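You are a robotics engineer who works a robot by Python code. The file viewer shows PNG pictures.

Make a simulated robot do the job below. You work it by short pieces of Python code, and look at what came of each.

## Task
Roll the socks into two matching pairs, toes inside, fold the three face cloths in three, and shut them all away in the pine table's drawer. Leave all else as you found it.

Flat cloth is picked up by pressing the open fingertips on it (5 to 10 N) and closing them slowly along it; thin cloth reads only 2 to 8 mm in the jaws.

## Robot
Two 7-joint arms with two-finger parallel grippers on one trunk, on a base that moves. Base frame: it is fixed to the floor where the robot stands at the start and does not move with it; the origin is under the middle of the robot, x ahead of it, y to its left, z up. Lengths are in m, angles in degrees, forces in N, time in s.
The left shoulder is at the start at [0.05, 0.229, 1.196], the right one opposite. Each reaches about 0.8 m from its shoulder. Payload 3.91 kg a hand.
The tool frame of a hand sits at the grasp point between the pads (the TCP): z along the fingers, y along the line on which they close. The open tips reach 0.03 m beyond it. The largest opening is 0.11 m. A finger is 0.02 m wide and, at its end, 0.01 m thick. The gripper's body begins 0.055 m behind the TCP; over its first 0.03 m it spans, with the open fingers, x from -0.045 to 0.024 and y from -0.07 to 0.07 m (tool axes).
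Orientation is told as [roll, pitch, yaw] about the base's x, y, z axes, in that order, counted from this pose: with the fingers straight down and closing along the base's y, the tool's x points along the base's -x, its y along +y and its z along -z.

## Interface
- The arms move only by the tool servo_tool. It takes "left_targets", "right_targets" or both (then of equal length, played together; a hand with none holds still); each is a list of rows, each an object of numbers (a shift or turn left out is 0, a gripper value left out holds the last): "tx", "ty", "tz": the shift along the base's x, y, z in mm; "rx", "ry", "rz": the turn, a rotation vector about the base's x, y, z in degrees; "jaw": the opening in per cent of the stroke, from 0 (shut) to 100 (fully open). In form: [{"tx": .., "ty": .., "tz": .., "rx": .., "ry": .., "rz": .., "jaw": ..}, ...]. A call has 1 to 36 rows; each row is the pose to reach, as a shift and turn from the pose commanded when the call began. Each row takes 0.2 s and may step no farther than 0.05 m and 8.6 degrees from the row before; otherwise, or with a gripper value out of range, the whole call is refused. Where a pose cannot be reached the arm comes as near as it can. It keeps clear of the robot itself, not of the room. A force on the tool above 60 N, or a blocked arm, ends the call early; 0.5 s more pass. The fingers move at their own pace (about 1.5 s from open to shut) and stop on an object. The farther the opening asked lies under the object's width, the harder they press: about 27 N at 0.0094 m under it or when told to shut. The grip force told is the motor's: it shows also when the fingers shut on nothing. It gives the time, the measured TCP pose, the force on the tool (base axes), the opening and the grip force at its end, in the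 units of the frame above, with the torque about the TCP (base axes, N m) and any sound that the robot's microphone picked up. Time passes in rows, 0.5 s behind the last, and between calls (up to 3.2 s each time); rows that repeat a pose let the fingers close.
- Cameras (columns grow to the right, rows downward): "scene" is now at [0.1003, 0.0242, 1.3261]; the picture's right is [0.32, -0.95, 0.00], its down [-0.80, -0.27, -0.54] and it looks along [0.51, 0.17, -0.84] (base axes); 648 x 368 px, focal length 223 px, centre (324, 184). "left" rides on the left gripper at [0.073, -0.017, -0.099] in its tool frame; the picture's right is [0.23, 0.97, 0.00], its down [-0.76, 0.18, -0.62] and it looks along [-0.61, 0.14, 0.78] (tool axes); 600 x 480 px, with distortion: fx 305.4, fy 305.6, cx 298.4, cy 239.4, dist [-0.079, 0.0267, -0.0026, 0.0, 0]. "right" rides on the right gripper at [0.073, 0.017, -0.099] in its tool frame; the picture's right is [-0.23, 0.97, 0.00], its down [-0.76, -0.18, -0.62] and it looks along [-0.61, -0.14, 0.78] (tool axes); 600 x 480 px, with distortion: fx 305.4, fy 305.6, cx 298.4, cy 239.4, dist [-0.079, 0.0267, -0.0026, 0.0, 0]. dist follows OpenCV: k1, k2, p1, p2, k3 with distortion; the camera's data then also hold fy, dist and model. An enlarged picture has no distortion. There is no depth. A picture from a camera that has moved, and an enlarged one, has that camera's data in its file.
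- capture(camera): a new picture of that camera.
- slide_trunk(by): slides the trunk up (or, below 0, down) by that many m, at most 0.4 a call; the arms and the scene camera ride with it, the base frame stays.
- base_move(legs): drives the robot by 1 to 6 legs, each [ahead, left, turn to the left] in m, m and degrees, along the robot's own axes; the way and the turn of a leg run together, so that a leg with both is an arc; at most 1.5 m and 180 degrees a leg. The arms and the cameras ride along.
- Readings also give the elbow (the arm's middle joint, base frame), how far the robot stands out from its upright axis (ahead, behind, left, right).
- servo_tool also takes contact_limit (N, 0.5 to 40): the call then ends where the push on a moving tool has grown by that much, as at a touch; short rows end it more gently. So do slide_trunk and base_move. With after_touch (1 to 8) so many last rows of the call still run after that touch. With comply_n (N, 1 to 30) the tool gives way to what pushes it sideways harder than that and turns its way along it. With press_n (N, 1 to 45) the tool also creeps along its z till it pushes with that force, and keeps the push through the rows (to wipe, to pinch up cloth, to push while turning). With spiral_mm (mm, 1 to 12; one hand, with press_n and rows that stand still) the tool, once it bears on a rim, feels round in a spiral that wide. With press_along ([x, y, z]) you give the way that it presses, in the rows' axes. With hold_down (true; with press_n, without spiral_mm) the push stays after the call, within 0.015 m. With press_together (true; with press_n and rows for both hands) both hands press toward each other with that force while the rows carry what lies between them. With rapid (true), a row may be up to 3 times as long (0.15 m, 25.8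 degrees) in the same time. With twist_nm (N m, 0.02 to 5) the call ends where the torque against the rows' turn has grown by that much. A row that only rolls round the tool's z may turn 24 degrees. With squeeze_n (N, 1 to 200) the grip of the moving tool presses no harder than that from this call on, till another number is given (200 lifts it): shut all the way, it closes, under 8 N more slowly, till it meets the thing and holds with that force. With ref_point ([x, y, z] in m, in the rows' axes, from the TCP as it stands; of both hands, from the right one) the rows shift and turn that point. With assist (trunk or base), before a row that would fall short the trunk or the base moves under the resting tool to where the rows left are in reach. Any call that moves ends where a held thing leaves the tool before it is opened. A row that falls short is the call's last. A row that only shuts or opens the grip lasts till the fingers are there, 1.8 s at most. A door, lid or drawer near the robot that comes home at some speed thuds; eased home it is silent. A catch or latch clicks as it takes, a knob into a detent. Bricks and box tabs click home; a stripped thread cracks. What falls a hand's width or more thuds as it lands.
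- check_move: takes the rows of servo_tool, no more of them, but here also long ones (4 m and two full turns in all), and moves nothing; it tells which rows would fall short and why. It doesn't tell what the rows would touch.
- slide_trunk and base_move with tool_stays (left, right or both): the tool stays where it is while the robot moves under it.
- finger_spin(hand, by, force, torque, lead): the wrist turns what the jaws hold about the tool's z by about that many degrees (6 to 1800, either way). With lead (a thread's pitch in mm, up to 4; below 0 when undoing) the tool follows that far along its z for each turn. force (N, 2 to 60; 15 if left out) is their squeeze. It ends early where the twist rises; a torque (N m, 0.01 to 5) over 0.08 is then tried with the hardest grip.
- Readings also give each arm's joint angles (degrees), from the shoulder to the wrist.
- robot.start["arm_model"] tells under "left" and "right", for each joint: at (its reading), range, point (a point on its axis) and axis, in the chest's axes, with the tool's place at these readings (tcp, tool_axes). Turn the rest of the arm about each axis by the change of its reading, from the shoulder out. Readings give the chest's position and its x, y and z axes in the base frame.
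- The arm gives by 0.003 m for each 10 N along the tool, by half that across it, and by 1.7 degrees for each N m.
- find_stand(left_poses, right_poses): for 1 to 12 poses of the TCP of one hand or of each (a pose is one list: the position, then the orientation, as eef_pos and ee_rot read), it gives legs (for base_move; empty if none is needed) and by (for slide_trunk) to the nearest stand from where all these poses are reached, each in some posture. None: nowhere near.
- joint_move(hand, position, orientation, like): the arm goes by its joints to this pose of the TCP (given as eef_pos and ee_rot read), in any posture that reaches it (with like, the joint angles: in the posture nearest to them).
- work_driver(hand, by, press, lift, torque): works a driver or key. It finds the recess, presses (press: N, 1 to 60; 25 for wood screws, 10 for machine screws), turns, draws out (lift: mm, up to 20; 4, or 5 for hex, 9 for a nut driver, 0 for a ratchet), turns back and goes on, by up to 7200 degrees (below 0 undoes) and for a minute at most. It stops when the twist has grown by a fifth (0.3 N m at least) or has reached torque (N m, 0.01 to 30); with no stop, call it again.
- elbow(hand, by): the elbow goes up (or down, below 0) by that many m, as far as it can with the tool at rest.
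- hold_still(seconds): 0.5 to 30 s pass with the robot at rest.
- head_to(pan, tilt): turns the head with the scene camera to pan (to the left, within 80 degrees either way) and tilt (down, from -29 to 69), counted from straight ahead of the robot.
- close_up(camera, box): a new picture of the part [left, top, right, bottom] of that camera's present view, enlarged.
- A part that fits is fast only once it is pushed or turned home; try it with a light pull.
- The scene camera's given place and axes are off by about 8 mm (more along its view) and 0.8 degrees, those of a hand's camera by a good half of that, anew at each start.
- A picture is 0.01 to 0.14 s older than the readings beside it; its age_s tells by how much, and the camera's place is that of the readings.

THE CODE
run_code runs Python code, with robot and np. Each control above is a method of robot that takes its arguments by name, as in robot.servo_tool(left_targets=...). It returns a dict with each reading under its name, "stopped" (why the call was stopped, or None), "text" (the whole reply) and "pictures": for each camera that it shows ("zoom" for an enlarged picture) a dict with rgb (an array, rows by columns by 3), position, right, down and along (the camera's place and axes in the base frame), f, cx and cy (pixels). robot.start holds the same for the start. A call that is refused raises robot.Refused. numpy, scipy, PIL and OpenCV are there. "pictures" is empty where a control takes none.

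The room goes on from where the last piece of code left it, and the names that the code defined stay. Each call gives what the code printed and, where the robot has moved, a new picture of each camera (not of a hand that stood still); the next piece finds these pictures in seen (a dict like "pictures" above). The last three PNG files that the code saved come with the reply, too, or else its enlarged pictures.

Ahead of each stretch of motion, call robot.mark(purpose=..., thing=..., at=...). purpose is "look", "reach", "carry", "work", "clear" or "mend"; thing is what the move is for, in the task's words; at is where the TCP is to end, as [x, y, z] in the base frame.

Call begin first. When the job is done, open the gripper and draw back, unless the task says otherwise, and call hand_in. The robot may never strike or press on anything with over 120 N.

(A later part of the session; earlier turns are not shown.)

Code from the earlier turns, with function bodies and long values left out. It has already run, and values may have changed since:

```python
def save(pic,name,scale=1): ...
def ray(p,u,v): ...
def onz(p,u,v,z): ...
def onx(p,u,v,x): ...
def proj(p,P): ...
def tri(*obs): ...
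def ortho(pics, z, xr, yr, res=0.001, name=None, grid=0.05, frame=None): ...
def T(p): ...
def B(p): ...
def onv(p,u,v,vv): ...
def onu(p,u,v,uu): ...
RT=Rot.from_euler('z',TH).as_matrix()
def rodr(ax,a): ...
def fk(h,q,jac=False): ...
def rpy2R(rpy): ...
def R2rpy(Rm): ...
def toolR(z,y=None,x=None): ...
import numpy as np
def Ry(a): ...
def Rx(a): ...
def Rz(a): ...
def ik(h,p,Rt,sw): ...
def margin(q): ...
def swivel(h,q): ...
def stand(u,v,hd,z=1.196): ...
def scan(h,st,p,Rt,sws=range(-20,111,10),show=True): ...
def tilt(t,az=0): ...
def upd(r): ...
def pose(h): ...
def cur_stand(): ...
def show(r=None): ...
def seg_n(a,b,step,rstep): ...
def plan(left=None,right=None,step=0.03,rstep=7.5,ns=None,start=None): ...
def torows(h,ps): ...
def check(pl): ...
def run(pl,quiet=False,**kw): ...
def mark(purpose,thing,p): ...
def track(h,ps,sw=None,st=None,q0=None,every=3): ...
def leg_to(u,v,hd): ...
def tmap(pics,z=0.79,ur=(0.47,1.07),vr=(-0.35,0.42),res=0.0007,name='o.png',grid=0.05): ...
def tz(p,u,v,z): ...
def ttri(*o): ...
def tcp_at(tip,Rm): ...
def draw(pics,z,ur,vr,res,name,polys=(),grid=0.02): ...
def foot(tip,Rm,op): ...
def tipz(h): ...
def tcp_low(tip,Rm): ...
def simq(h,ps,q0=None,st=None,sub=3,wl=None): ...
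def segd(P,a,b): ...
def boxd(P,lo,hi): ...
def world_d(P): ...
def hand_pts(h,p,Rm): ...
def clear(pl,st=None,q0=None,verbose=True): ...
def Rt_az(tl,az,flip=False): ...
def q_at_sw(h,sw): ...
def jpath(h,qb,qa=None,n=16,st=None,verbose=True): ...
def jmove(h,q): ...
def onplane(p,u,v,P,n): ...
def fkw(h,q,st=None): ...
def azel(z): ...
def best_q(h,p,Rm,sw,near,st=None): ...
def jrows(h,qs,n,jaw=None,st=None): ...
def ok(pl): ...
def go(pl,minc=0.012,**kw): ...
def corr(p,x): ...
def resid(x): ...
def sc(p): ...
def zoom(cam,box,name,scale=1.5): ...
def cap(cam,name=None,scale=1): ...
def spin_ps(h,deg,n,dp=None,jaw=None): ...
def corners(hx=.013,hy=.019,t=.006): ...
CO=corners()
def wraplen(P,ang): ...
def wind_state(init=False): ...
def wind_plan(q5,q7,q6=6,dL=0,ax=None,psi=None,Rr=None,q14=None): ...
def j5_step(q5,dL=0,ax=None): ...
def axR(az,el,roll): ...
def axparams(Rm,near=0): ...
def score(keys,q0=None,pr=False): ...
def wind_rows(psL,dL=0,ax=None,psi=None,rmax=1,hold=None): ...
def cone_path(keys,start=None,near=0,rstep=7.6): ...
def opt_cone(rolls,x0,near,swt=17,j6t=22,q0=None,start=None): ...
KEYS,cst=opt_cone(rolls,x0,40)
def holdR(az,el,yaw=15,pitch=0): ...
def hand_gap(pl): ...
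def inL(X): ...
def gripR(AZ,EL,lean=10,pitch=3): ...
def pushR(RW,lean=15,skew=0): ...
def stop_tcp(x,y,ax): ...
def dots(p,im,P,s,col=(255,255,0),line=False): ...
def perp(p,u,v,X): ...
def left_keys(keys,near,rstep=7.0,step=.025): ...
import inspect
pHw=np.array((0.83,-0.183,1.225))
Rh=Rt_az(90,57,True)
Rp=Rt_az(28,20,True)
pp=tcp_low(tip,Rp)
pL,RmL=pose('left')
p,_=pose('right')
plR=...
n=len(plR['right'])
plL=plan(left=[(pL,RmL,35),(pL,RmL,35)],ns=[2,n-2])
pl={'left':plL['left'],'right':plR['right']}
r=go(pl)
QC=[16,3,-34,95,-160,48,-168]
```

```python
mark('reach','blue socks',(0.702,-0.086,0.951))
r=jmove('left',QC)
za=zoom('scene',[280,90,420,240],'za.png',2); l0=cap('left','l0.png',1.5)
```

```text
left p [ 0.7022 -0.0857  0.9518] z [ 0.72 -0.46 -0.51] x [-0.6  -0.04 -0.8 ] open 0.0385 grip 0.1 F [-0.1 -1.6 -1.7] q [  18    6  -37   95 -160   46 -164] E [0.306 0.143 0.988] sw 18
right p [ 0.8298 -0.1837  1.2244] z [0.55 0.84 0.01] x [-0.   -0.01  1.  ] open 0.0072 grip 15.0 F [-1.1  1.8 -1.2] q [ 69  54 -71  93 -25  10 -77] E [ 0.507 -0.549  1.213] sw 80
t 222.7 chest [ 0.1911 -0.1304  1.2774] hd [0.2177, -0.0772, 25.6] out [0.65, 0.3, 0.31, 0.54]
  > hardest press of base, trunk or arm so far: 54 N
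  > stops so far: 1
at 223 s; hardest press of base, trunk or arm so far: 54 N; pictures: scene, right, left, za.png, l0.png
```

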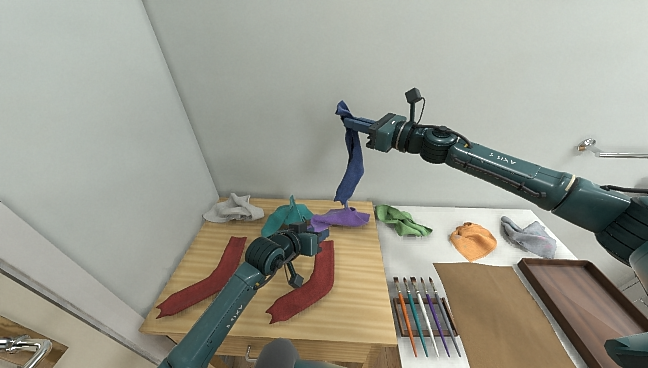

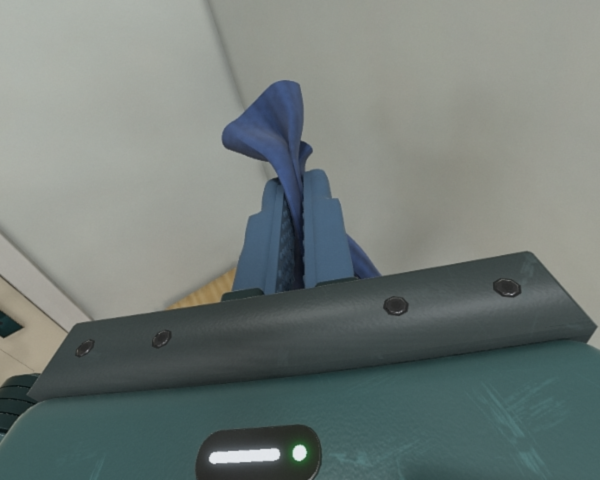

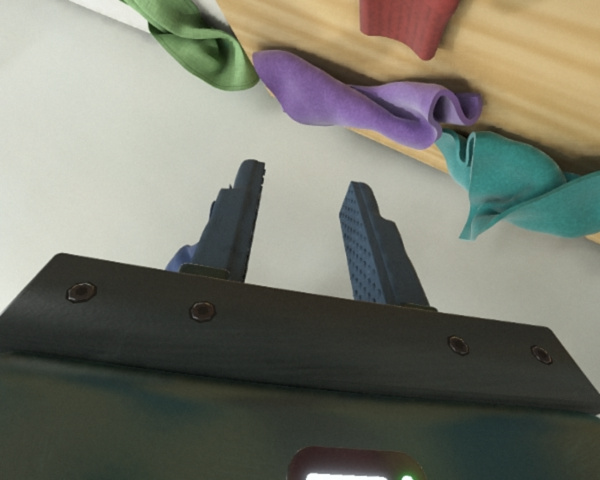

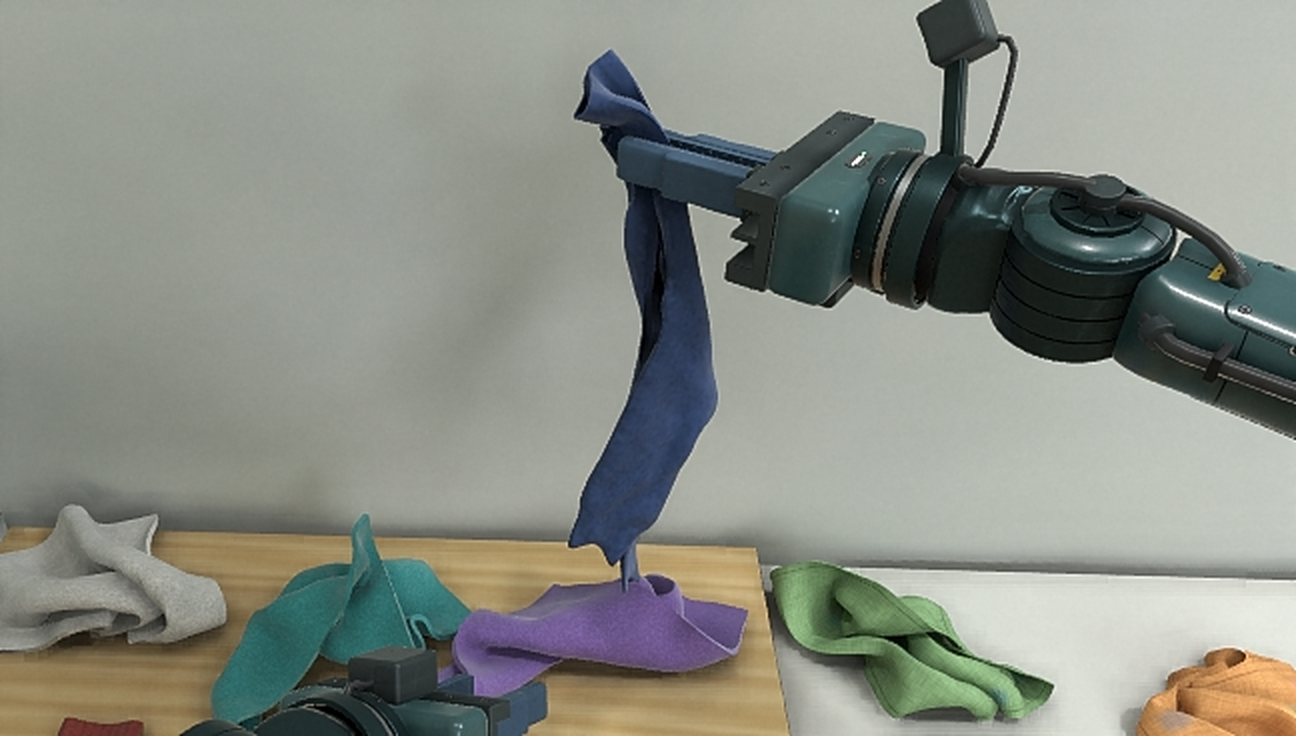

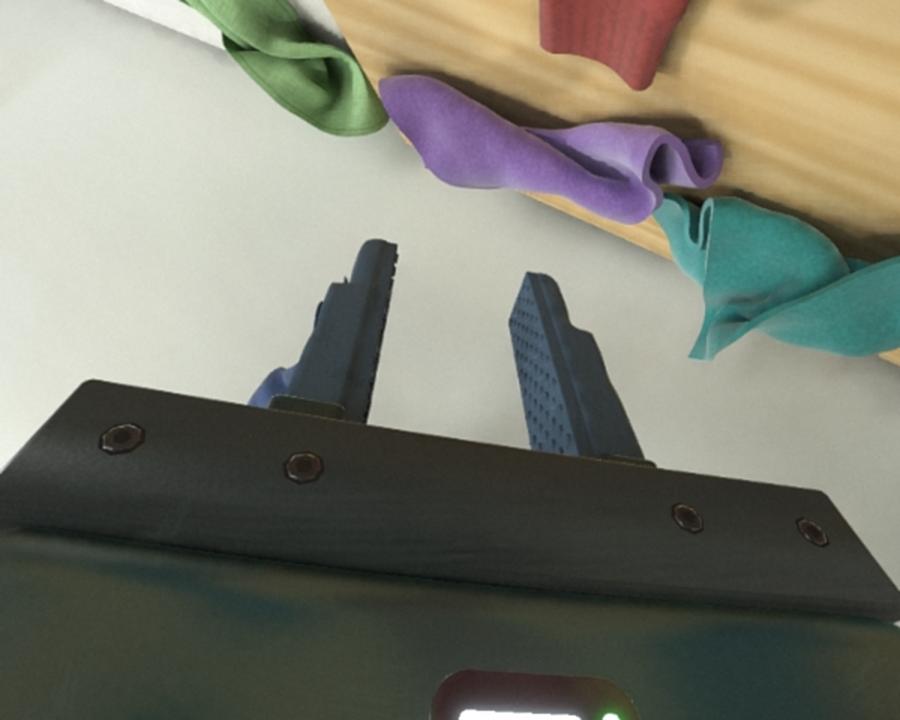

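```python
pL,RmL=pose('left'); print(np.round(axparams(RmL,0)))
pH1=np.array((0.787,-0.152,1.185))
pl=plan(left=[(pL,RmL,62)],right=[(pH1,Rh,0)],ns=[6])
mark('carry','blue socks',pH1)
r=go(pl)
robot.hold_still(seconds=0.8)
za=zoom('scene',[295,185,375,255],'za.png',1.5); zl=zoom('left',[150,80,450,320],'zl.png',1.5)
```

```text
[-33. -31.  21.]
  left clear (0.119, 'upper', 'lever', 0) margin 4 err 0.000 end q [  18    6  -37   95 -160   47 -163] E [0.31 0.14 0.99]
  right clear (0.179, 'body', 'back', 0) margin 42 err 0.000 end q [ 62  53 -70 102 -27   1 -80] E [ 0.5  -0.55  1.19]
6 rows; every row is in reach
left p [ 0.7023 -0.0858  0.9518] z [ 0.72 -0.46 -0.51] x [-0.6  -0.04 -0.8 ] open 0.0685 grip 0.0 F [-0.  -1.6 -1.6] q [  18    6  -38   95 -160   46 -163] E [0.306 0.143 0.988] sw 18
right p [ 0.7874 -0.1515  1.1851] z [ 0.54  0.84 -0.  ] x [0. 0. 1.] open 0.0072 grip 15.1 F [-1.   1.6 -0.8] q [ 62  53 -70 102 -27   2 -79] E [ 0.5   -0.549  1.19 ] sw 79
t 224.2 chest [ 0.1911 -0.1304  1.2774] hd [0.2177, -0.0772, 25.6] out [0.62, 0.3, 0.31, 0.54]
  > left joints allow a turn about the tool's z of: [40.0, -30.0]
  > right joints allow a turn about the tool's z of: [360.0, -140.0]
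  > hardest press of base, trunk or arm so far: 54 N
  > stops so far: 1
at 225 s; hardest press of base, trunk or arm so far: 54 N; pictures: scene, right, left, za.png, zl.png
```

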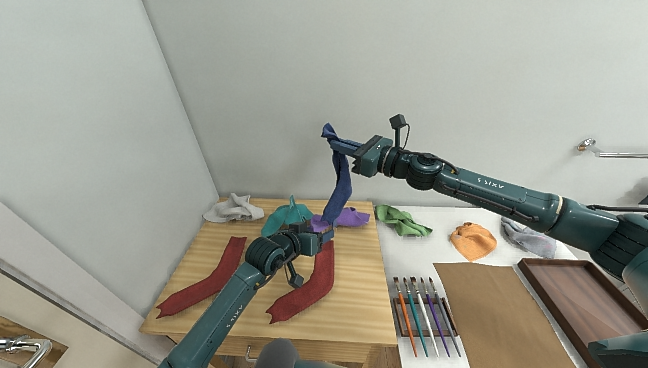

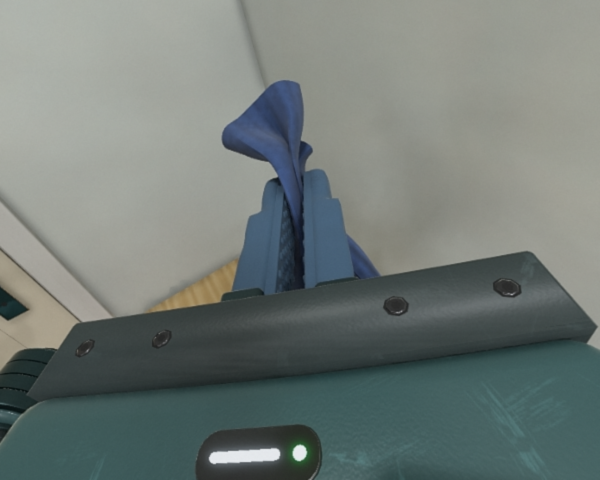

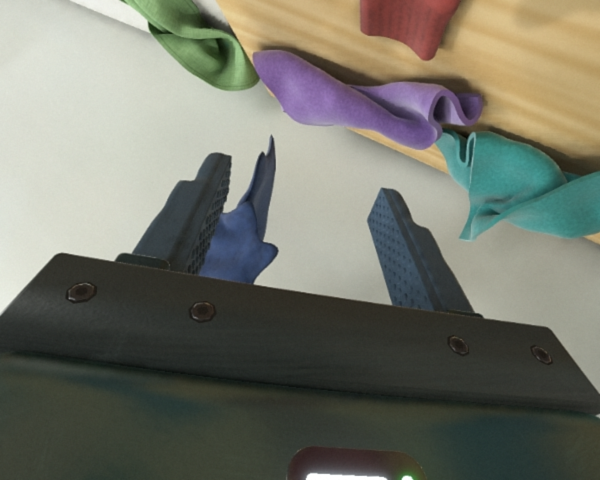

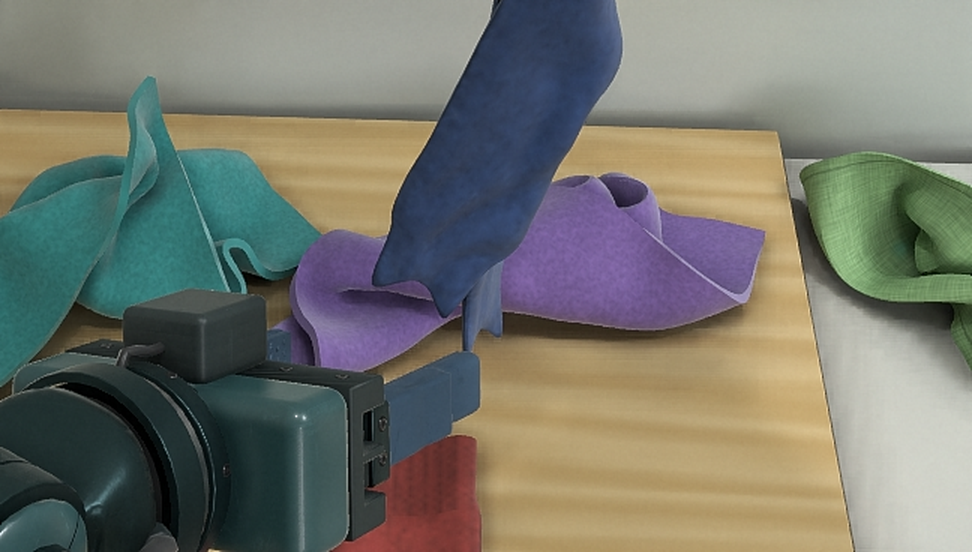

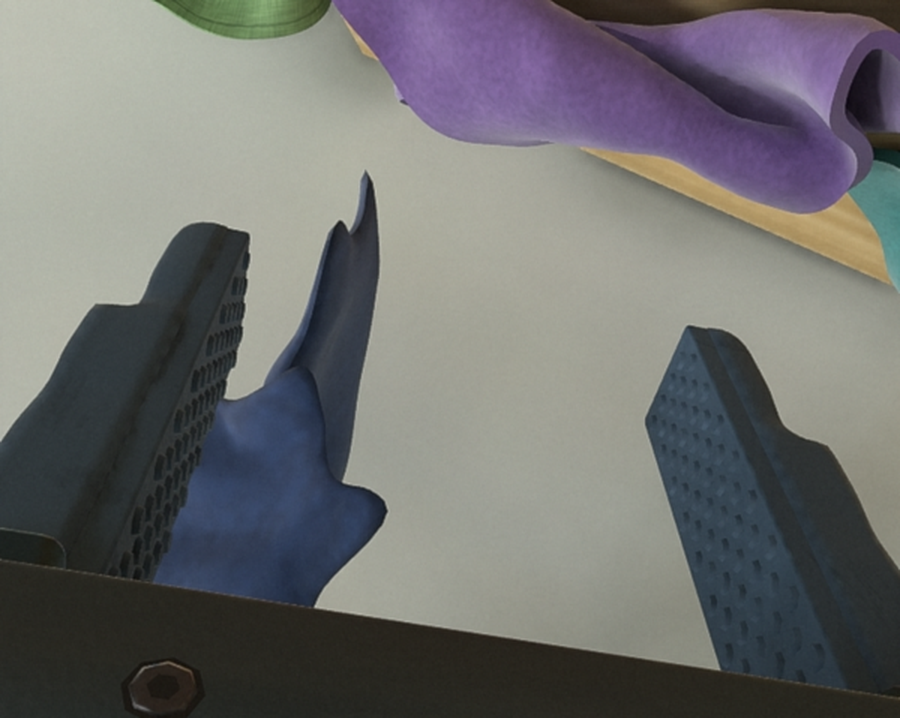

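```python
pL,RmL=pose('left')
print('near finger tip pred',[np.round(proj(za,B(pL+RmL@np.array([x,-0.034-d,0.03])))[0]*1.5) for x,d in((-.01,0),(-.01,.01),(.01,.01))],[np.round(proj(zl,B(pL+RmL@np.array([x,y,0.03])))[0]*1.5) for x,y in((.01,-.034),(.01,.034),(-.01,.034))])
for nm,a,b in [('nearL',(375,283),(385,512)),('nearR',(445,316),(305,368)),('farA',(466,352),(366,172)),('farB',(498,336),(340,222)),('farA2',(466,352),(340,222)),('farB2',(498,336),(366,172))]:
    X,e=ttri((za,a[0]/1.5,a[1]/1.5),(zl,b[0]/1.5,b[1]/1.5)); print(nm,X,e,np.round(RmL.T@(X-pL),3),np.round(X-pose('right')[0],3))
```

```text
near finger tip pred [array([462., 340.]), array([487., 343.]), array([488., 398.])] [array([250., 253.]), array([662., 341.]), array([620., 436.])]
nearL [ 0.7333 -0.0978  0.9662] 0.0007 [-0.03  -0.004  0.021] [-0.054  0.054 -0.219]
nearR [ 0.732  -0.1236  0.9508] 0.0008 [-0.015 -0.023  0.039] [-0.055  0.028 -0.234]
farA [ 0.7448 -0.1345  0.9127] 0.0038 [ 0.008 -0.016  0.073] [-0.043  0.017 -0.272]
farB [ 0.7509 -0.1426  0.9203] 0.0014 [-0.001 -0.023  0.078] [-0.036  0.009 -0.265]
farA2 [ 0.7371 -0.1327  0.924 ] 0.0017 [ 0.003 -0.021  0.061] [-0.05   0.019 -0.261]
farB2 [ 0.76   -0.1449  0.9077] 0.0009 [ 0.003 -0.018  0.092] [-0.027  0.007 -0.277]
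at 225 s; hardest press of base, trunk or arm so far: 54 N; pictures: none, as the robot has not moved
```

```python
pR,_=pose('right')
d1=RmL@np.array([0.008,0.017,-0.004]); d2=RmL@np.array([0.045,0.016,-0.036])
print(pR+d2)
pl=plan(left=[(pL,RmL,62),(pL,RmL,55),(pL,RmL,12),(pL,RmL,12)],right=[(pR+d1,Rh,0),(pR+d2,Rh,0),(pR+d2,Rh,0),(pR+d2,Rh,0)],ns=[3,6,6,1])
mark('carry','blue socks',pR+d2)
r=run(pl)
za=zoom('scene',[285,185,365,265],'za.png',1.5); zl=zoom('left',[150,40,450,320],'zl.png',1.5)
```

```text
[ 0.7401 -0.1226  1.1627]
left p [ 0.7024 -0.0859  0.9518] z [ 0.72 -0.46 -0.51] x [-0.6  -0.04 -0.8 ] open 0.0114 grip 0.0 F [-0.1 -1.5 -1.6] q [  18    6  -38   95 -160   46 -163] E [0.306 0.143 0.988] sw 18
right p [ 0.7397 -0.1231  1.1633] z [ 0.54  0.84 -0.  ] x [0. 0. 1.] open 0.0072 grip 15.3 F [-0.9  1.5 -1.2] q [ 58  52 -72 111 -25  -8 -85] E [ 0.494 -0.547  1.175] sw 79
t 233.9 chest [ 0.1911 -0.1304  1.2777] hd [0.2177, -0.0772, 25.6] out [0.58, 0.3, 0.31, 0.53]
  > left_mean force: [0.32, -1.53, -1.58]
  > right_mean force: [-1.37, 1.06, -1.09]
  > left joints allow a turn about the tool's z of: [40.0, -30.0]
  > right joints allow a turn about the tool's z of: [360.0, -160.0]
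  > hardest press of base, trunk or arm so far: 54 N
  > stops so far: 1
at 234 s; hardest press of base, trunk or arm so far: 54 N; pictures: scene, right, left, za.png, zl.png
```

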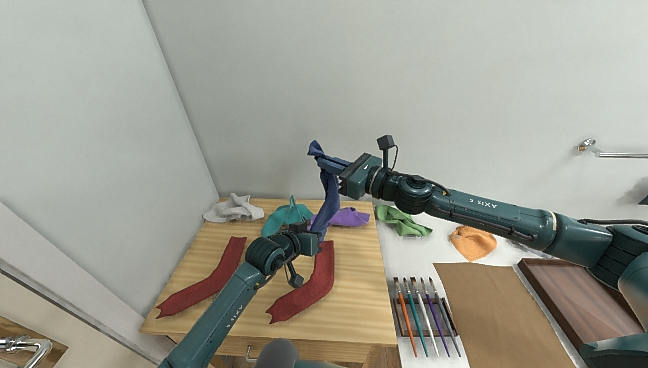

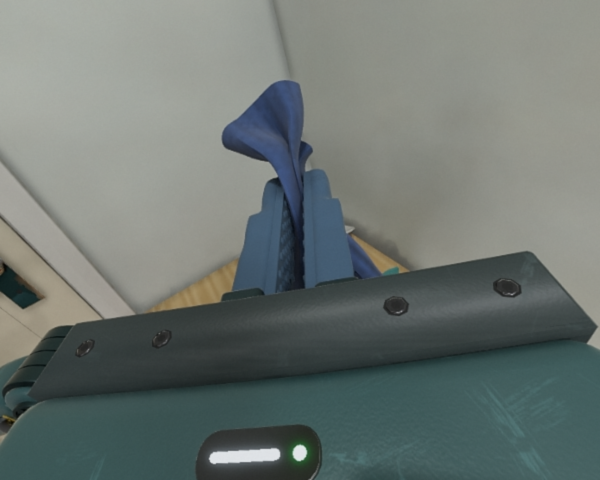

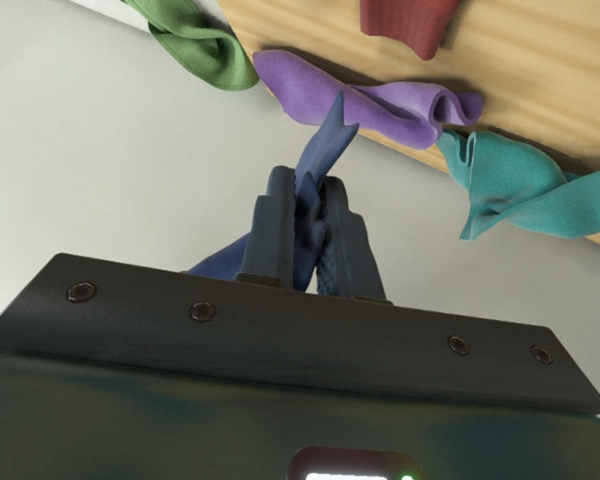

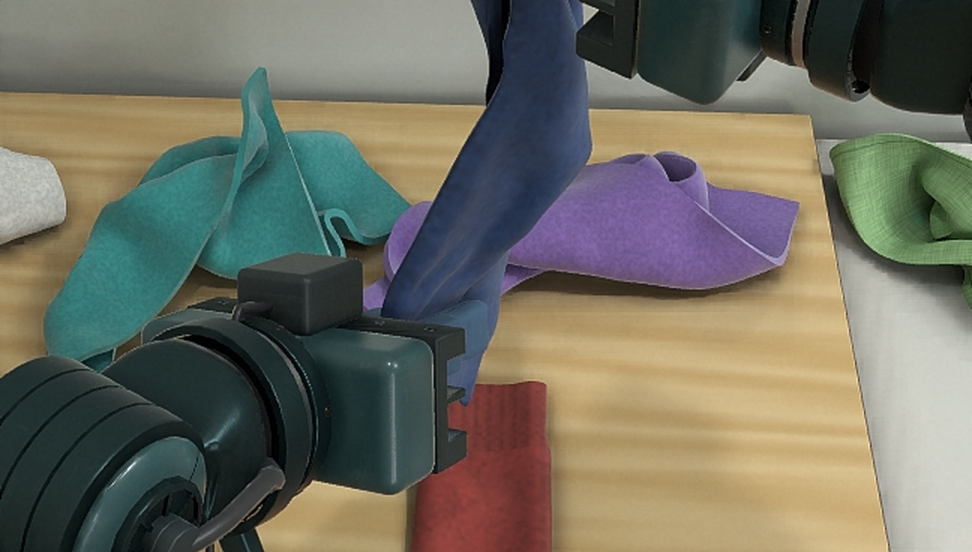

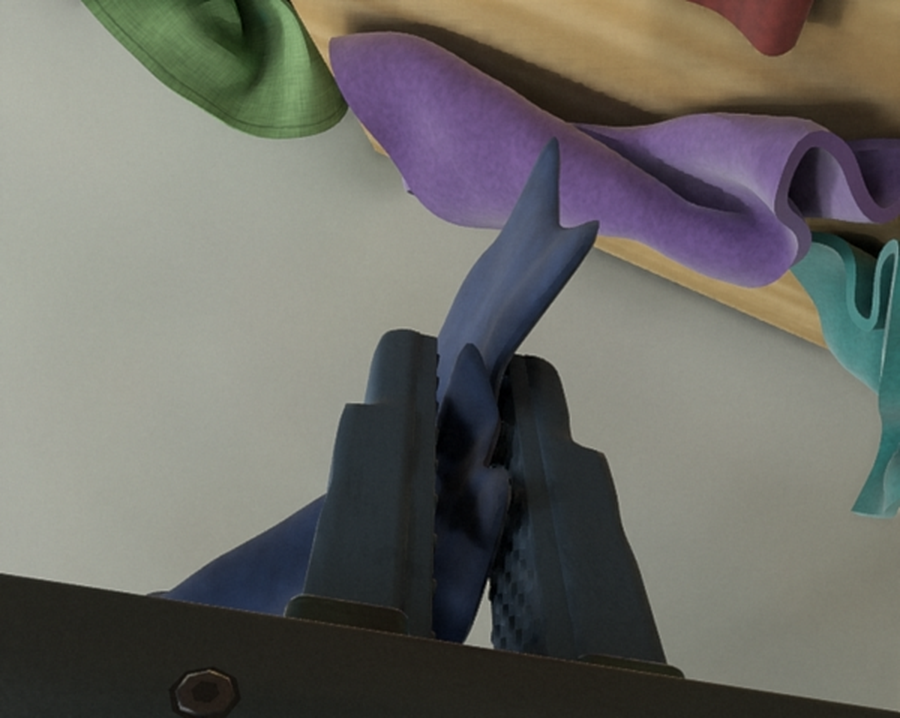

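```python
pL,RmL=pose('left'); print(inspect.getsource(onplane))
def ray(pic,u,v):
    a=onz(pic,u,v,0.0); o=np.array(pic['position']); 
    d=np.array(pic['along'])+np.array(pic['right'])*(u-pic['cx'])/pic['f']+np.array(pic['down'])*(v-pic['cy'])/pic.get('fy',pic['f'])
    return T(o),RT.T@d/np.linalg.norm(d)
for nm,(u,v) in dict(n1=(468,345),n2=(490,470),f1=(553,140),f2=(597,222),fedge=(497,385)).items():
    o,d=ray(zl,u/1.5,v/1.5); o=RmL.T@(o-pL); d=RmL.T@d
    print(nm,[np.round(o+d*t,3) for t in (0.10,0.115,0.13,0.145,0.16)])
for b in ((553,140),(597,222)):
    X,e=ttri((za,465/1.5,403/1.5),(zl,b[0]/1.5,b[1]/1.5)); print(e,np.round(RmL.T@(X-pL),3))
print([np.round(proj(za,B(pL+RmL@np.array(x)))[0]*1.5) for x in ((-.01,-.016,.03),(.01,-.016,.03),(-.01,0,.03),(-.01,0,-.03),(-.01,0,.06))])
```

```text
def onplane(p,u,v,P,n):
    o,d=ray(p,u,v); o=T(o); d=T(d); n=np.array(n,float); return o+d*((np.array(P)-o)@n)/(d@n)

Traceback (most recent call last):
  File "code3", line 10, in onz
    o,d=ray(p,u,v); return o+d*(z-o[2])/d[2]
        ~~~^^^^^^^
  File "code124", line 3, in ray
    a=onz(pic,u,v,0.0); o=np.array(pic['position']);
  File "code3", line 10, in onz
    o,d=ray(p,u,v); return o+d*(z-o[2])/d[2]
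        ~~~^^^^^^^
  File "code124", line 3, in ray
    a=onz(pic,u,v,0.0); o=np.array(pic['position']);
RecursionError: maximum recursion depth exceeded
at 234 s; hardest press of base, trunk or arm so far: 54 N; pictures: none, as the robot has not moved
```

```python
import linecache
src=''.join(linecache.getlines('code3')); i=src.find('def ray'); j=src.find('\ndef ',i+5); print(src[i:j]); exec(src[i:j])
for nm,(u,v) in dict(n1=(468,345),n2=(490,470),f1=(553,140),f2=(597,222),fedge=(497,385)).items():
    o,d=ray(zl,u/1.5,v/1.5); o=RmL.T@(T(o)-pL); d=RmL.T@T(d); d/=np.linalg.norm(d)
    print(nm,[np.round(o+d*t,3).tolist() for t in (0.10,0.115,0.13,0.145,0.16)])
for b in ((553,140),(597,222)):
    X,e=ttri((za,465/1.5,403/1.5),(zl,b[0]/1.5,b[1]/1.5)); print(e,np.round(RmL.T@(X-pL),3))
print([np.round(proj(za,B(pL+RmL@np.array(x)))[0]*1.5) for x in ((-.01,-.016,.03),(.01,-.016,.03),(-.01,0,.03),(-.01,0,-.03),(-.01,0,.06))])
```

```text
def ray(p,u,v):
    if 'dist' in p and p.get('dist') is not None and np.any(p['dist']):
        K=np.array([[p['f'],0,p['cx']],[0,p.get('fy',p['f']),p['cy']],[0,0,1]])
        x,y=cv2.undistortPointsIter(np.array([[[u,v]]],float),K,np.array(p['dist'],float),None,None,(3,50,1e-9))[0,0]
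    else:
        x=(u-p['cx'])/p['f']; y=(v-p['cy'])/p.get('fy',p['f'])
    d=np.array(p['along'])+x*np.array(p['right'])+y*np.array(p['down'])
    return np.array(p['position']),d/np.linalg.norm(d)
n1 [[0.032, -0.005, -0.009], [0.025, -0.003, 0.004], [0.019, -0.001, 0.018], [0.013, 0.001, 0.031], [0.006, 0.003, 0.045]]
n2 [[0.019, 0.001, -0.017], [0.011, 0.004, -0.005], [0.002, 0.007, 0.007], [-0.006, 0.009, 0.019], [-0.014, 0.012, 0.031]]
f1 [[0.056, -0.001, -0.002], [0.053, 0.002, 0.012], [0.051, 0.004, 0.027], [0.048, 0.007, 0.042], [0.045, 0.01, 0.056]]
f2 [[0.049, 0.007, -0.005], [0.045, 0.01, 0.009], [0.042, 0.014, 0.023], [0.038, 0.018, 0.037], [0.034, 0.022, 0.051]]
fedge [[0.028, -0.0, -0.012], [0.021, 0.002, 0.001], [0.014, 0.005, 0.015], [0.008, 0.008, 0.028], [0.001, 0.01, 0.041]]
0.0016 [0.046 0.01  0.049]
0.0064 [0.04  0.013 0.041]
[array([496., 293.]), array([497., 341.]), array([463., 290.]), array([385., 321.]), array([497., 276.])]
at 234 s; hardest press of base, trunk or arm so far: 54 N; pictures: none, as the robot has not moved
```

```python
pR,_=pose('right'); p2=pR+RmL@np.array([0.011,0.001,0.002])
pl=plan(left=[(pL,RmL,14),(pL,RmL,0),(pL,RmL,0)],right=[(p2,Rh,0),(p2,Rh,0),(p2,Rh,0)],ns=[4,3,2])
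mark('reach','blue socks',pL)
r=run(pl,squeeze_n=20)
zl=zoom('left',[150,40,450,320],'zl.png',1.5)
wind_state(True)
```

```text
left p [ 0.7016 -0.0857  0.952 ] z [ 0.72 -0.46 -0.51] x [-0.6  -0.05 -0.8 ] open 0.0036 grip 16.6 F [-0.2 -1.6 -1.2] q [  18    6  -38   95 -160   47 -163] E [0.306 0.142 0.988] sw 18
right p [ 0.7352 -0.1238  1.153 ] z [ 0.55  0.83 -0.  ] x [0. 0. 1.] open 0.0072 grip 15.3 F [-1.1  1.4 -0.8] q [ 55  52 -70 111 -27  -9 -86] E [ 0.489 -0.548  1.165] sw 78
t 237.2 chest [ 0.1911 -0.1304  1.2777] hd [0.2177, -0.0772, 25.6] out [0.57, 0.3, 0.31, 0.53]
  > left_mean force: [0.28, -1.51, -1.54]
  > right_mean force: [-1.37, 1.11, -0.8]
  > left joints allow a turn about the tool's z of: [40.0, -30.0]
  > right joints allow a turn about the tool's z of: [360.0, -150.0]
  > hardest press of base, trunk or arm so far: 54 N
  > stops so far: 1
wrap 22 deg, L 0.1874, axial -0.061, psi 1, radius 0.198
at 237 s; hardest press of base, trunk or arm so far: 54 N; pictures: scene, right, left, zl.png
```

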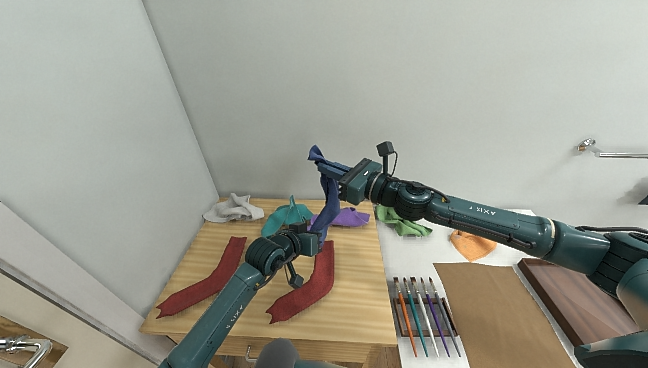

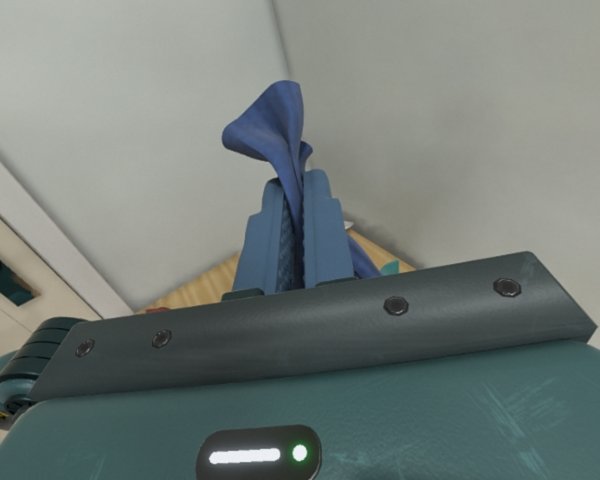

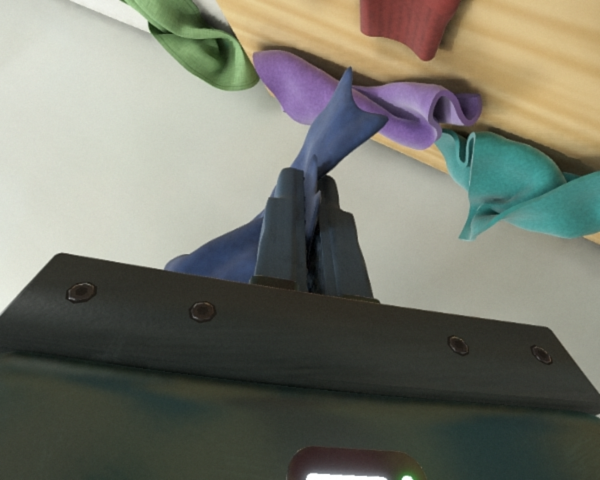

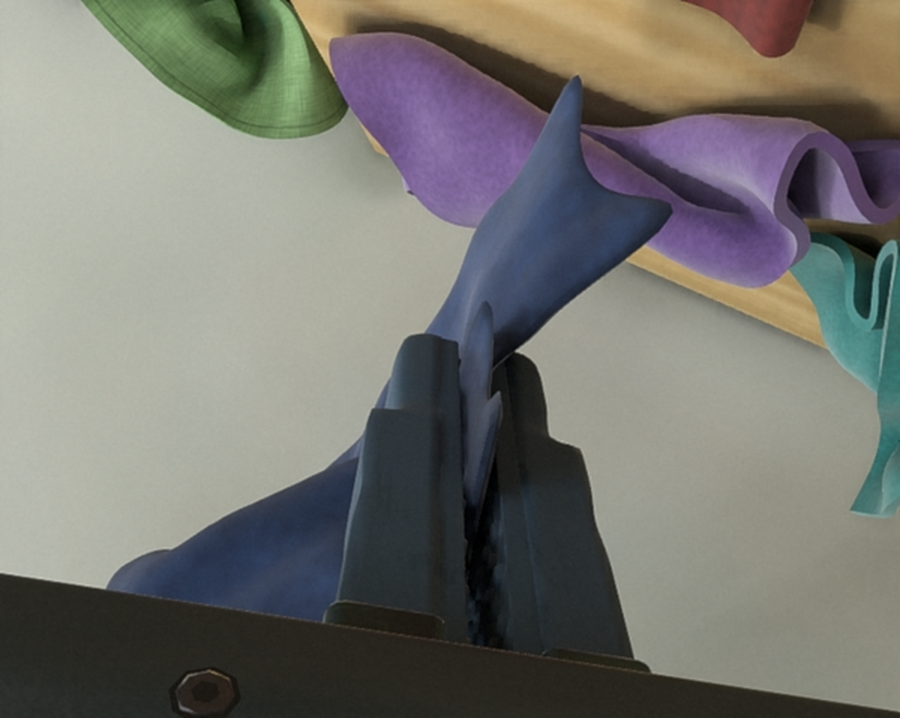

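```python
za=zoom('scene',[295,205,355,255],'za.png',1.5)
pL,RmL=pose('left')
for nm,(u,v) in dict(n1=(485,303),n2=(498,392),f1=(577,77),f2=(670,207),fe1=(515,352),fe2=(428,332)).items():
    o,d=ray(zl,u/1.5,v/1.5); o=RmL.T@(T(o)-pL); d=RmL.T@T(d); d/=np.linalg.norm(d)
    print(nm,[np.round(o+d*t,3).tolist() for t in (0.10,0.115,0.13,0.145,0.16)])
```

```text
n1 [[0.037, -0.004, -0.007], [0.031, -0.002, 0.007], [0.026, 0.0, 0.02], [0.02, 0.002, 0.034], [0.015, 0.004, 0.048]]
n2 [[0.028, -0.0, -0.012], [0.021, 0.003, 0.001], [0.014, 0.005, 0.014], [0.007, 0.008, 0.027], [-0.0, 0.011, 0.04]]
f1 [[0.063, 0.0, -0.001], [0.061, 0.003, 0.013], [0.059, 0.005, 0.028], [0.058, 0.008, 0.043], [0.056, 0.011, 0.057]]
f2 [[0.053, 0.014, -0.007], [0.05, 0.019, 0.007], [0.047, 0.024, 0.021], [0.044, 0.029, 0.035], [0.041, 0.033, 0.049]]
fe1 [[0.032, 0.001, -0.01], [0.026, 0.004, 0.003], [0.02, 0.007, 0.017], [0.014, 0.009, 0.03], [0.008, 0.012, 0.044]]
fe2 [[0.032, -0.01, -0.008], [0.026, -0.009, 0.005], [0.019, -0.008, 0.019], [0.013, -0.007, 0.032], [0.007, -0.006, 0.046]]
at 237 s; hardest press of base, trunk or arm so far: 54 N; pictures: za.png
```

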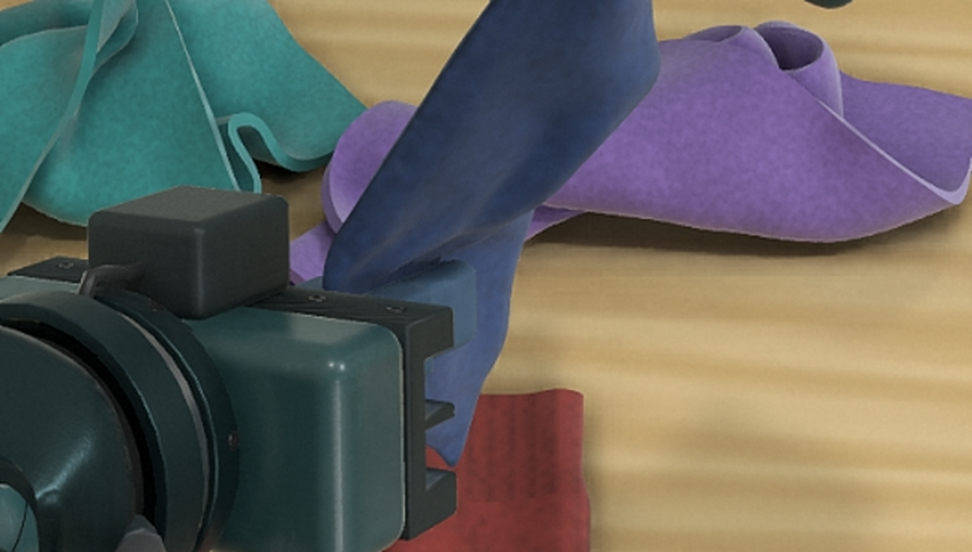

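```python
qS=[20,5,-38,82,-155,1,-150]
c,Rc=cur_stand(); tcp,Rm,_=fk('left',np.array(qS,float)); pS=Rc@tcp+c; RS=Rc@Rm; print(pS,axparams(RS,0))
print(KEYS, CO[:8], len(CO))
psL=plan(left=[(pS,RS,0)],rstep=5,step=.015)['left']; print(len(psL))
pl=wind_rows(psL,dL=0.012,ax=0.005,psi=0,hold=Rt_az(90,54,True)); print(pl['right'][-1][0]); clear(pl)
```

```text
[ 0.7572 -0.0761  1.0119] (np.float64(-26.82627781075431), np.float64(3.98218740260851), np.float64(38.9629411224281))
[(np.float64(-31.15563417667951), np.float64(-10.495497785725936), 60), (np.float64(-41.0718137479899), np.float64(-2.073126560180408), 110), (np.float64(-48.282745852772074), np.float64(1.7125056677569757), 160), (np.float64(-48.35048746170712), np.float64(4.0198299612423485), 220), (np.float64(-46.566788319256396), np.float64(11.370187766756485), 280), (np.float64(-42.38034885579161), np.float64(19.380522028935562), 340), (np.float64(-34.83026225038979), np.float64(25.20871932810914), 400), (np.float64(-25.059202331422938), np.float64(27.294443792244202), 460), (np.float64(-14.661476661305667), np.float64(26.93920171125406), 520)] [[-0.011  0.   ]
 [-0.013 -0.019]
 [ 0.013 -0.019]
 [ 0.013  0.019]
 [-0.013  0.019]
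 [-0.019 -0.025]
 [ 0.019 -0.025]
 [ 0.019  0.025]] 13
9
to wrap 39, radius 0.208
[ 0.7417 -0.0815  1.2196]
  left clear (0.12, 'upper', 'lever', 0) margin 5 err 0.001 end q [  20    5  -38   82 -143    1 -162] E [0.32 0.14 0.99]
  right clear (0.264, 'body', 'back', 6) margin 31 err 0.000 end q [ 76  47 -84 113 -11 -21 -89] E [ 0.53 -0.52  1.22]
at 237 s; hardest press of base, trunk or arm so far: 54 N; pictures: none, as the robot has not moved
```

```python
mark('work','blue socks',pS)
r=go(pl); wind_state()
za=zoom('scene',[280,150,380,250],'za.png',1.5); zl=zoom('left',[150,40,450,320],'zl.png',1.5)
```

```text
left clear (0.12, 'upper', 'lever', 0) margin 5 err 0.001 end q [  20    5  -38   82 -143    1 -162] E [0.32 0.14 0.99]
  right clear (0.264, 'body', 'back', 6) margin 31 err 0.000 end q [ 76  47 -84 113 -11 -21 -89] E [ 0.53 -0.52  1.22]
9 rows; every row is in reach
left p [ 0.758  -0.0761  1.0119] z [ 0.89 -0.45  0.07] x [-0.24 -0.58 -0.78] open 0.0036 grip 17.0 F [-0.4 -1.5 -1.6] q [  20    5  -38   82 -153    1 -152] E [0.317 0.138 0.992] sw 19
right p [ 0.7412 -0.0813  1.2188] z [ 0.58  0.81 -0.  ] x [-0.  0.  1.] open 0.0072 grip 14.5 F [-1.3  1.2 -1.3] q [ 76  47 -84 112 -12 -21 -89] E [ 0.533 -0.52   1.226] sw 85
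t 239.5 chest [ 0.1912 -0.1304  1.2775] hd [0.2177, -0.0772, 25.6] out [0.6, 0.3, 0.31, 0.5]
  > left joints allow a turn about the tool's z of: [30.0, -130.0]
  > right joints allow a turn about the tool's z of: [310.0, -150.0]
  > hardest press of base, trunk or arm so far: 54 N
  > stops so far: 1
wrap 39 deg, L 0.1987, axial 0.003, psi 0, radius 0.207
at 240 s; hardest press of base, trunk or arm so far: 54 N; pictures: scene, right, left, za.png, zl.png
```

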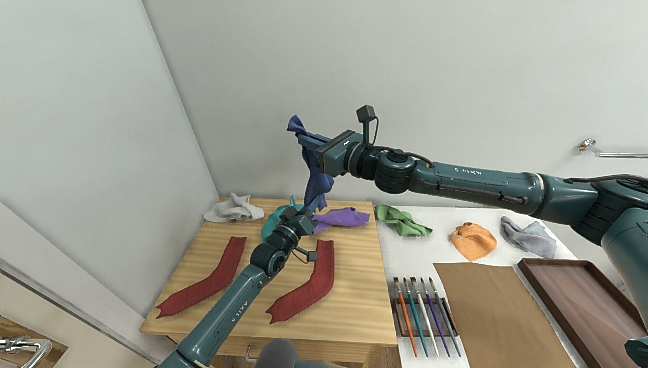

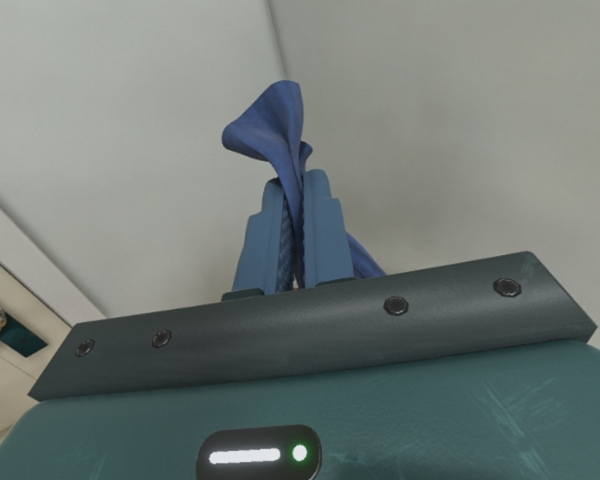

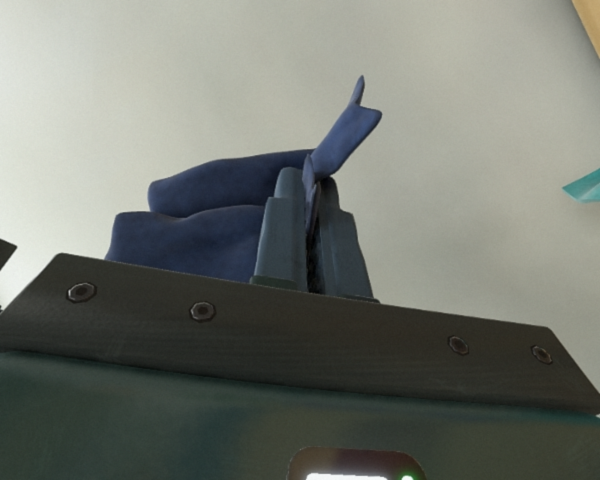

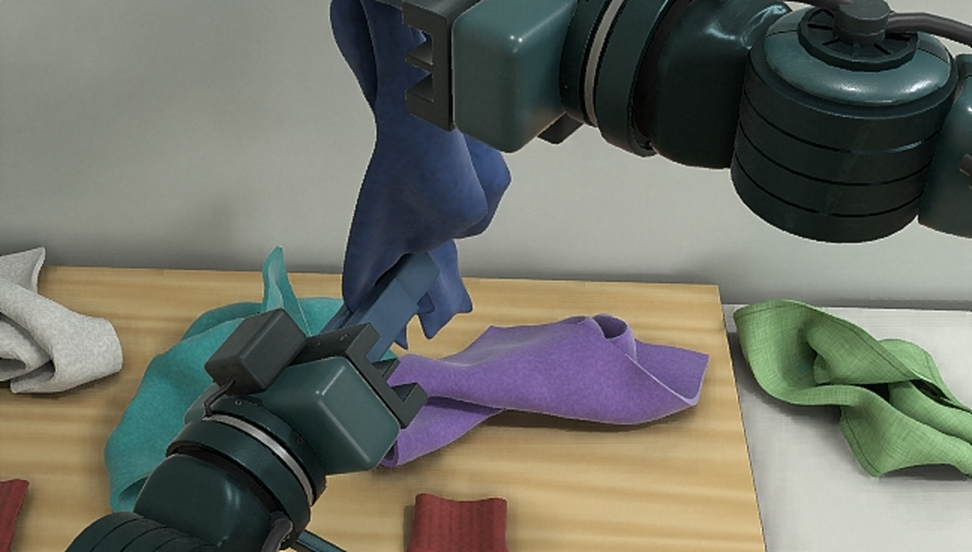

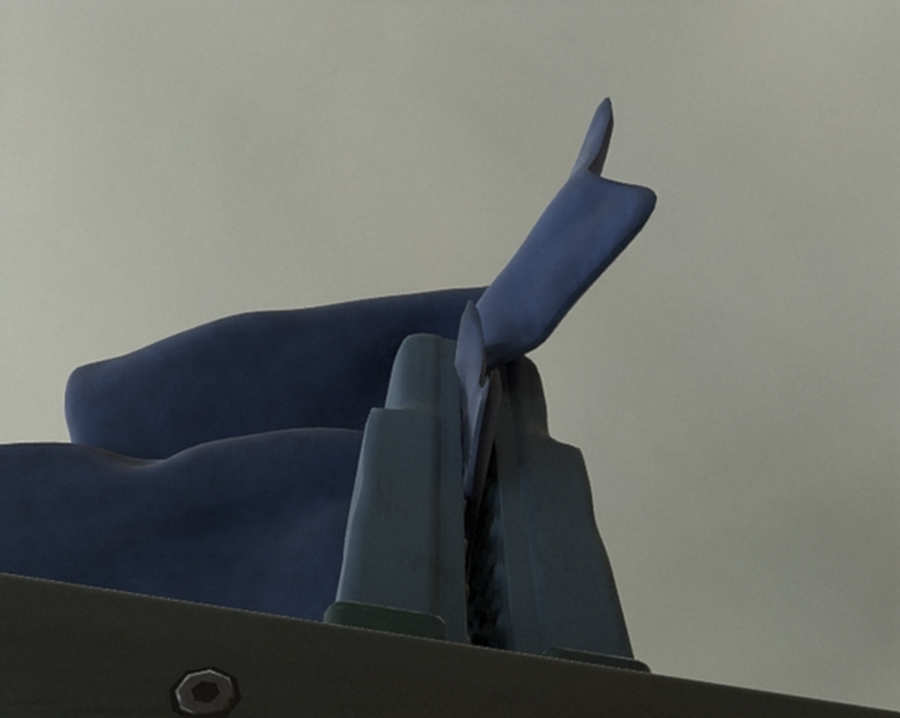

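```python
psL=cone_path(KEYS[:3],near=39)
pl=wind_rows(psL,dL=0.012,ax=0.008,psi=0,hold=Rt_az(90,52,True)); hand_gap(pl)
mark('work','blue socks',psL[-1][0])
r=go(pl); wind_state()
za=zoom('scene',[290,160,390,260],'za.png',1.5); zl=zoom('left',[150,40,450,320],'zl.png',1.5)
```

```text
to wrap 160, radius 0.185
hand gap 0.063 13
  left clear (0.102, 'body', 'table', 2) margin 15 err 0.001 end q [  19    4  -36   82  -85   24 -100] E [0.31 0.13 0.99]
  right clear (0.229, 'body', 'back', 2) margin 22 err 0.000 end q [ 63  59 -77 122 -20 -20 -86] E [ 0.48 -0.57  1.2 ]
17 rows; every row is in reach
left p [ 0.7147 -0.1329  1.0053] z [ 0.67 -0.74  0.03] x [-0.28 -0.21  0.94] open 0.0034 grip 16.7 F [-0.7 -1.6 -1.6] q [  19    3  -35   82  -85   24 -100] E [0.312 0.128 0.988] sw 16
right p [ 0.7097 -0.1439  1.1903] z [0.62 0.79 0.01] x [-0.   -0.01  1.  ] open 0.0072 grip 15.6 F [-0.9  1.4 -2.1] q [ 62  59 -76 122 -21 -20 -86] E [ 0.48  -0.572  1.201] sw 83
t 243.7 chest [ 0.1912 -0.1304  1.2774] hd [0.2177, -0.0772, 25.6] out [0.55, 0.3, 0.3, 0.55]
  > left joints allow a turn about the tool's z of: [70.0, -360.0]
  > right joints allow a turn about the tool's z of: [330.0, -140.0]
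  > hardest press of base, trunk or arm so far: 54 N
  > stops so far: 1
wrap 160 deg, L 0.2109, axial 0.009, psi -0, radius 0.185
at 244 s; hardest press of base, trunk or arm so far: 54 N; pictures: scene, right, left, za.png, zl.png
```

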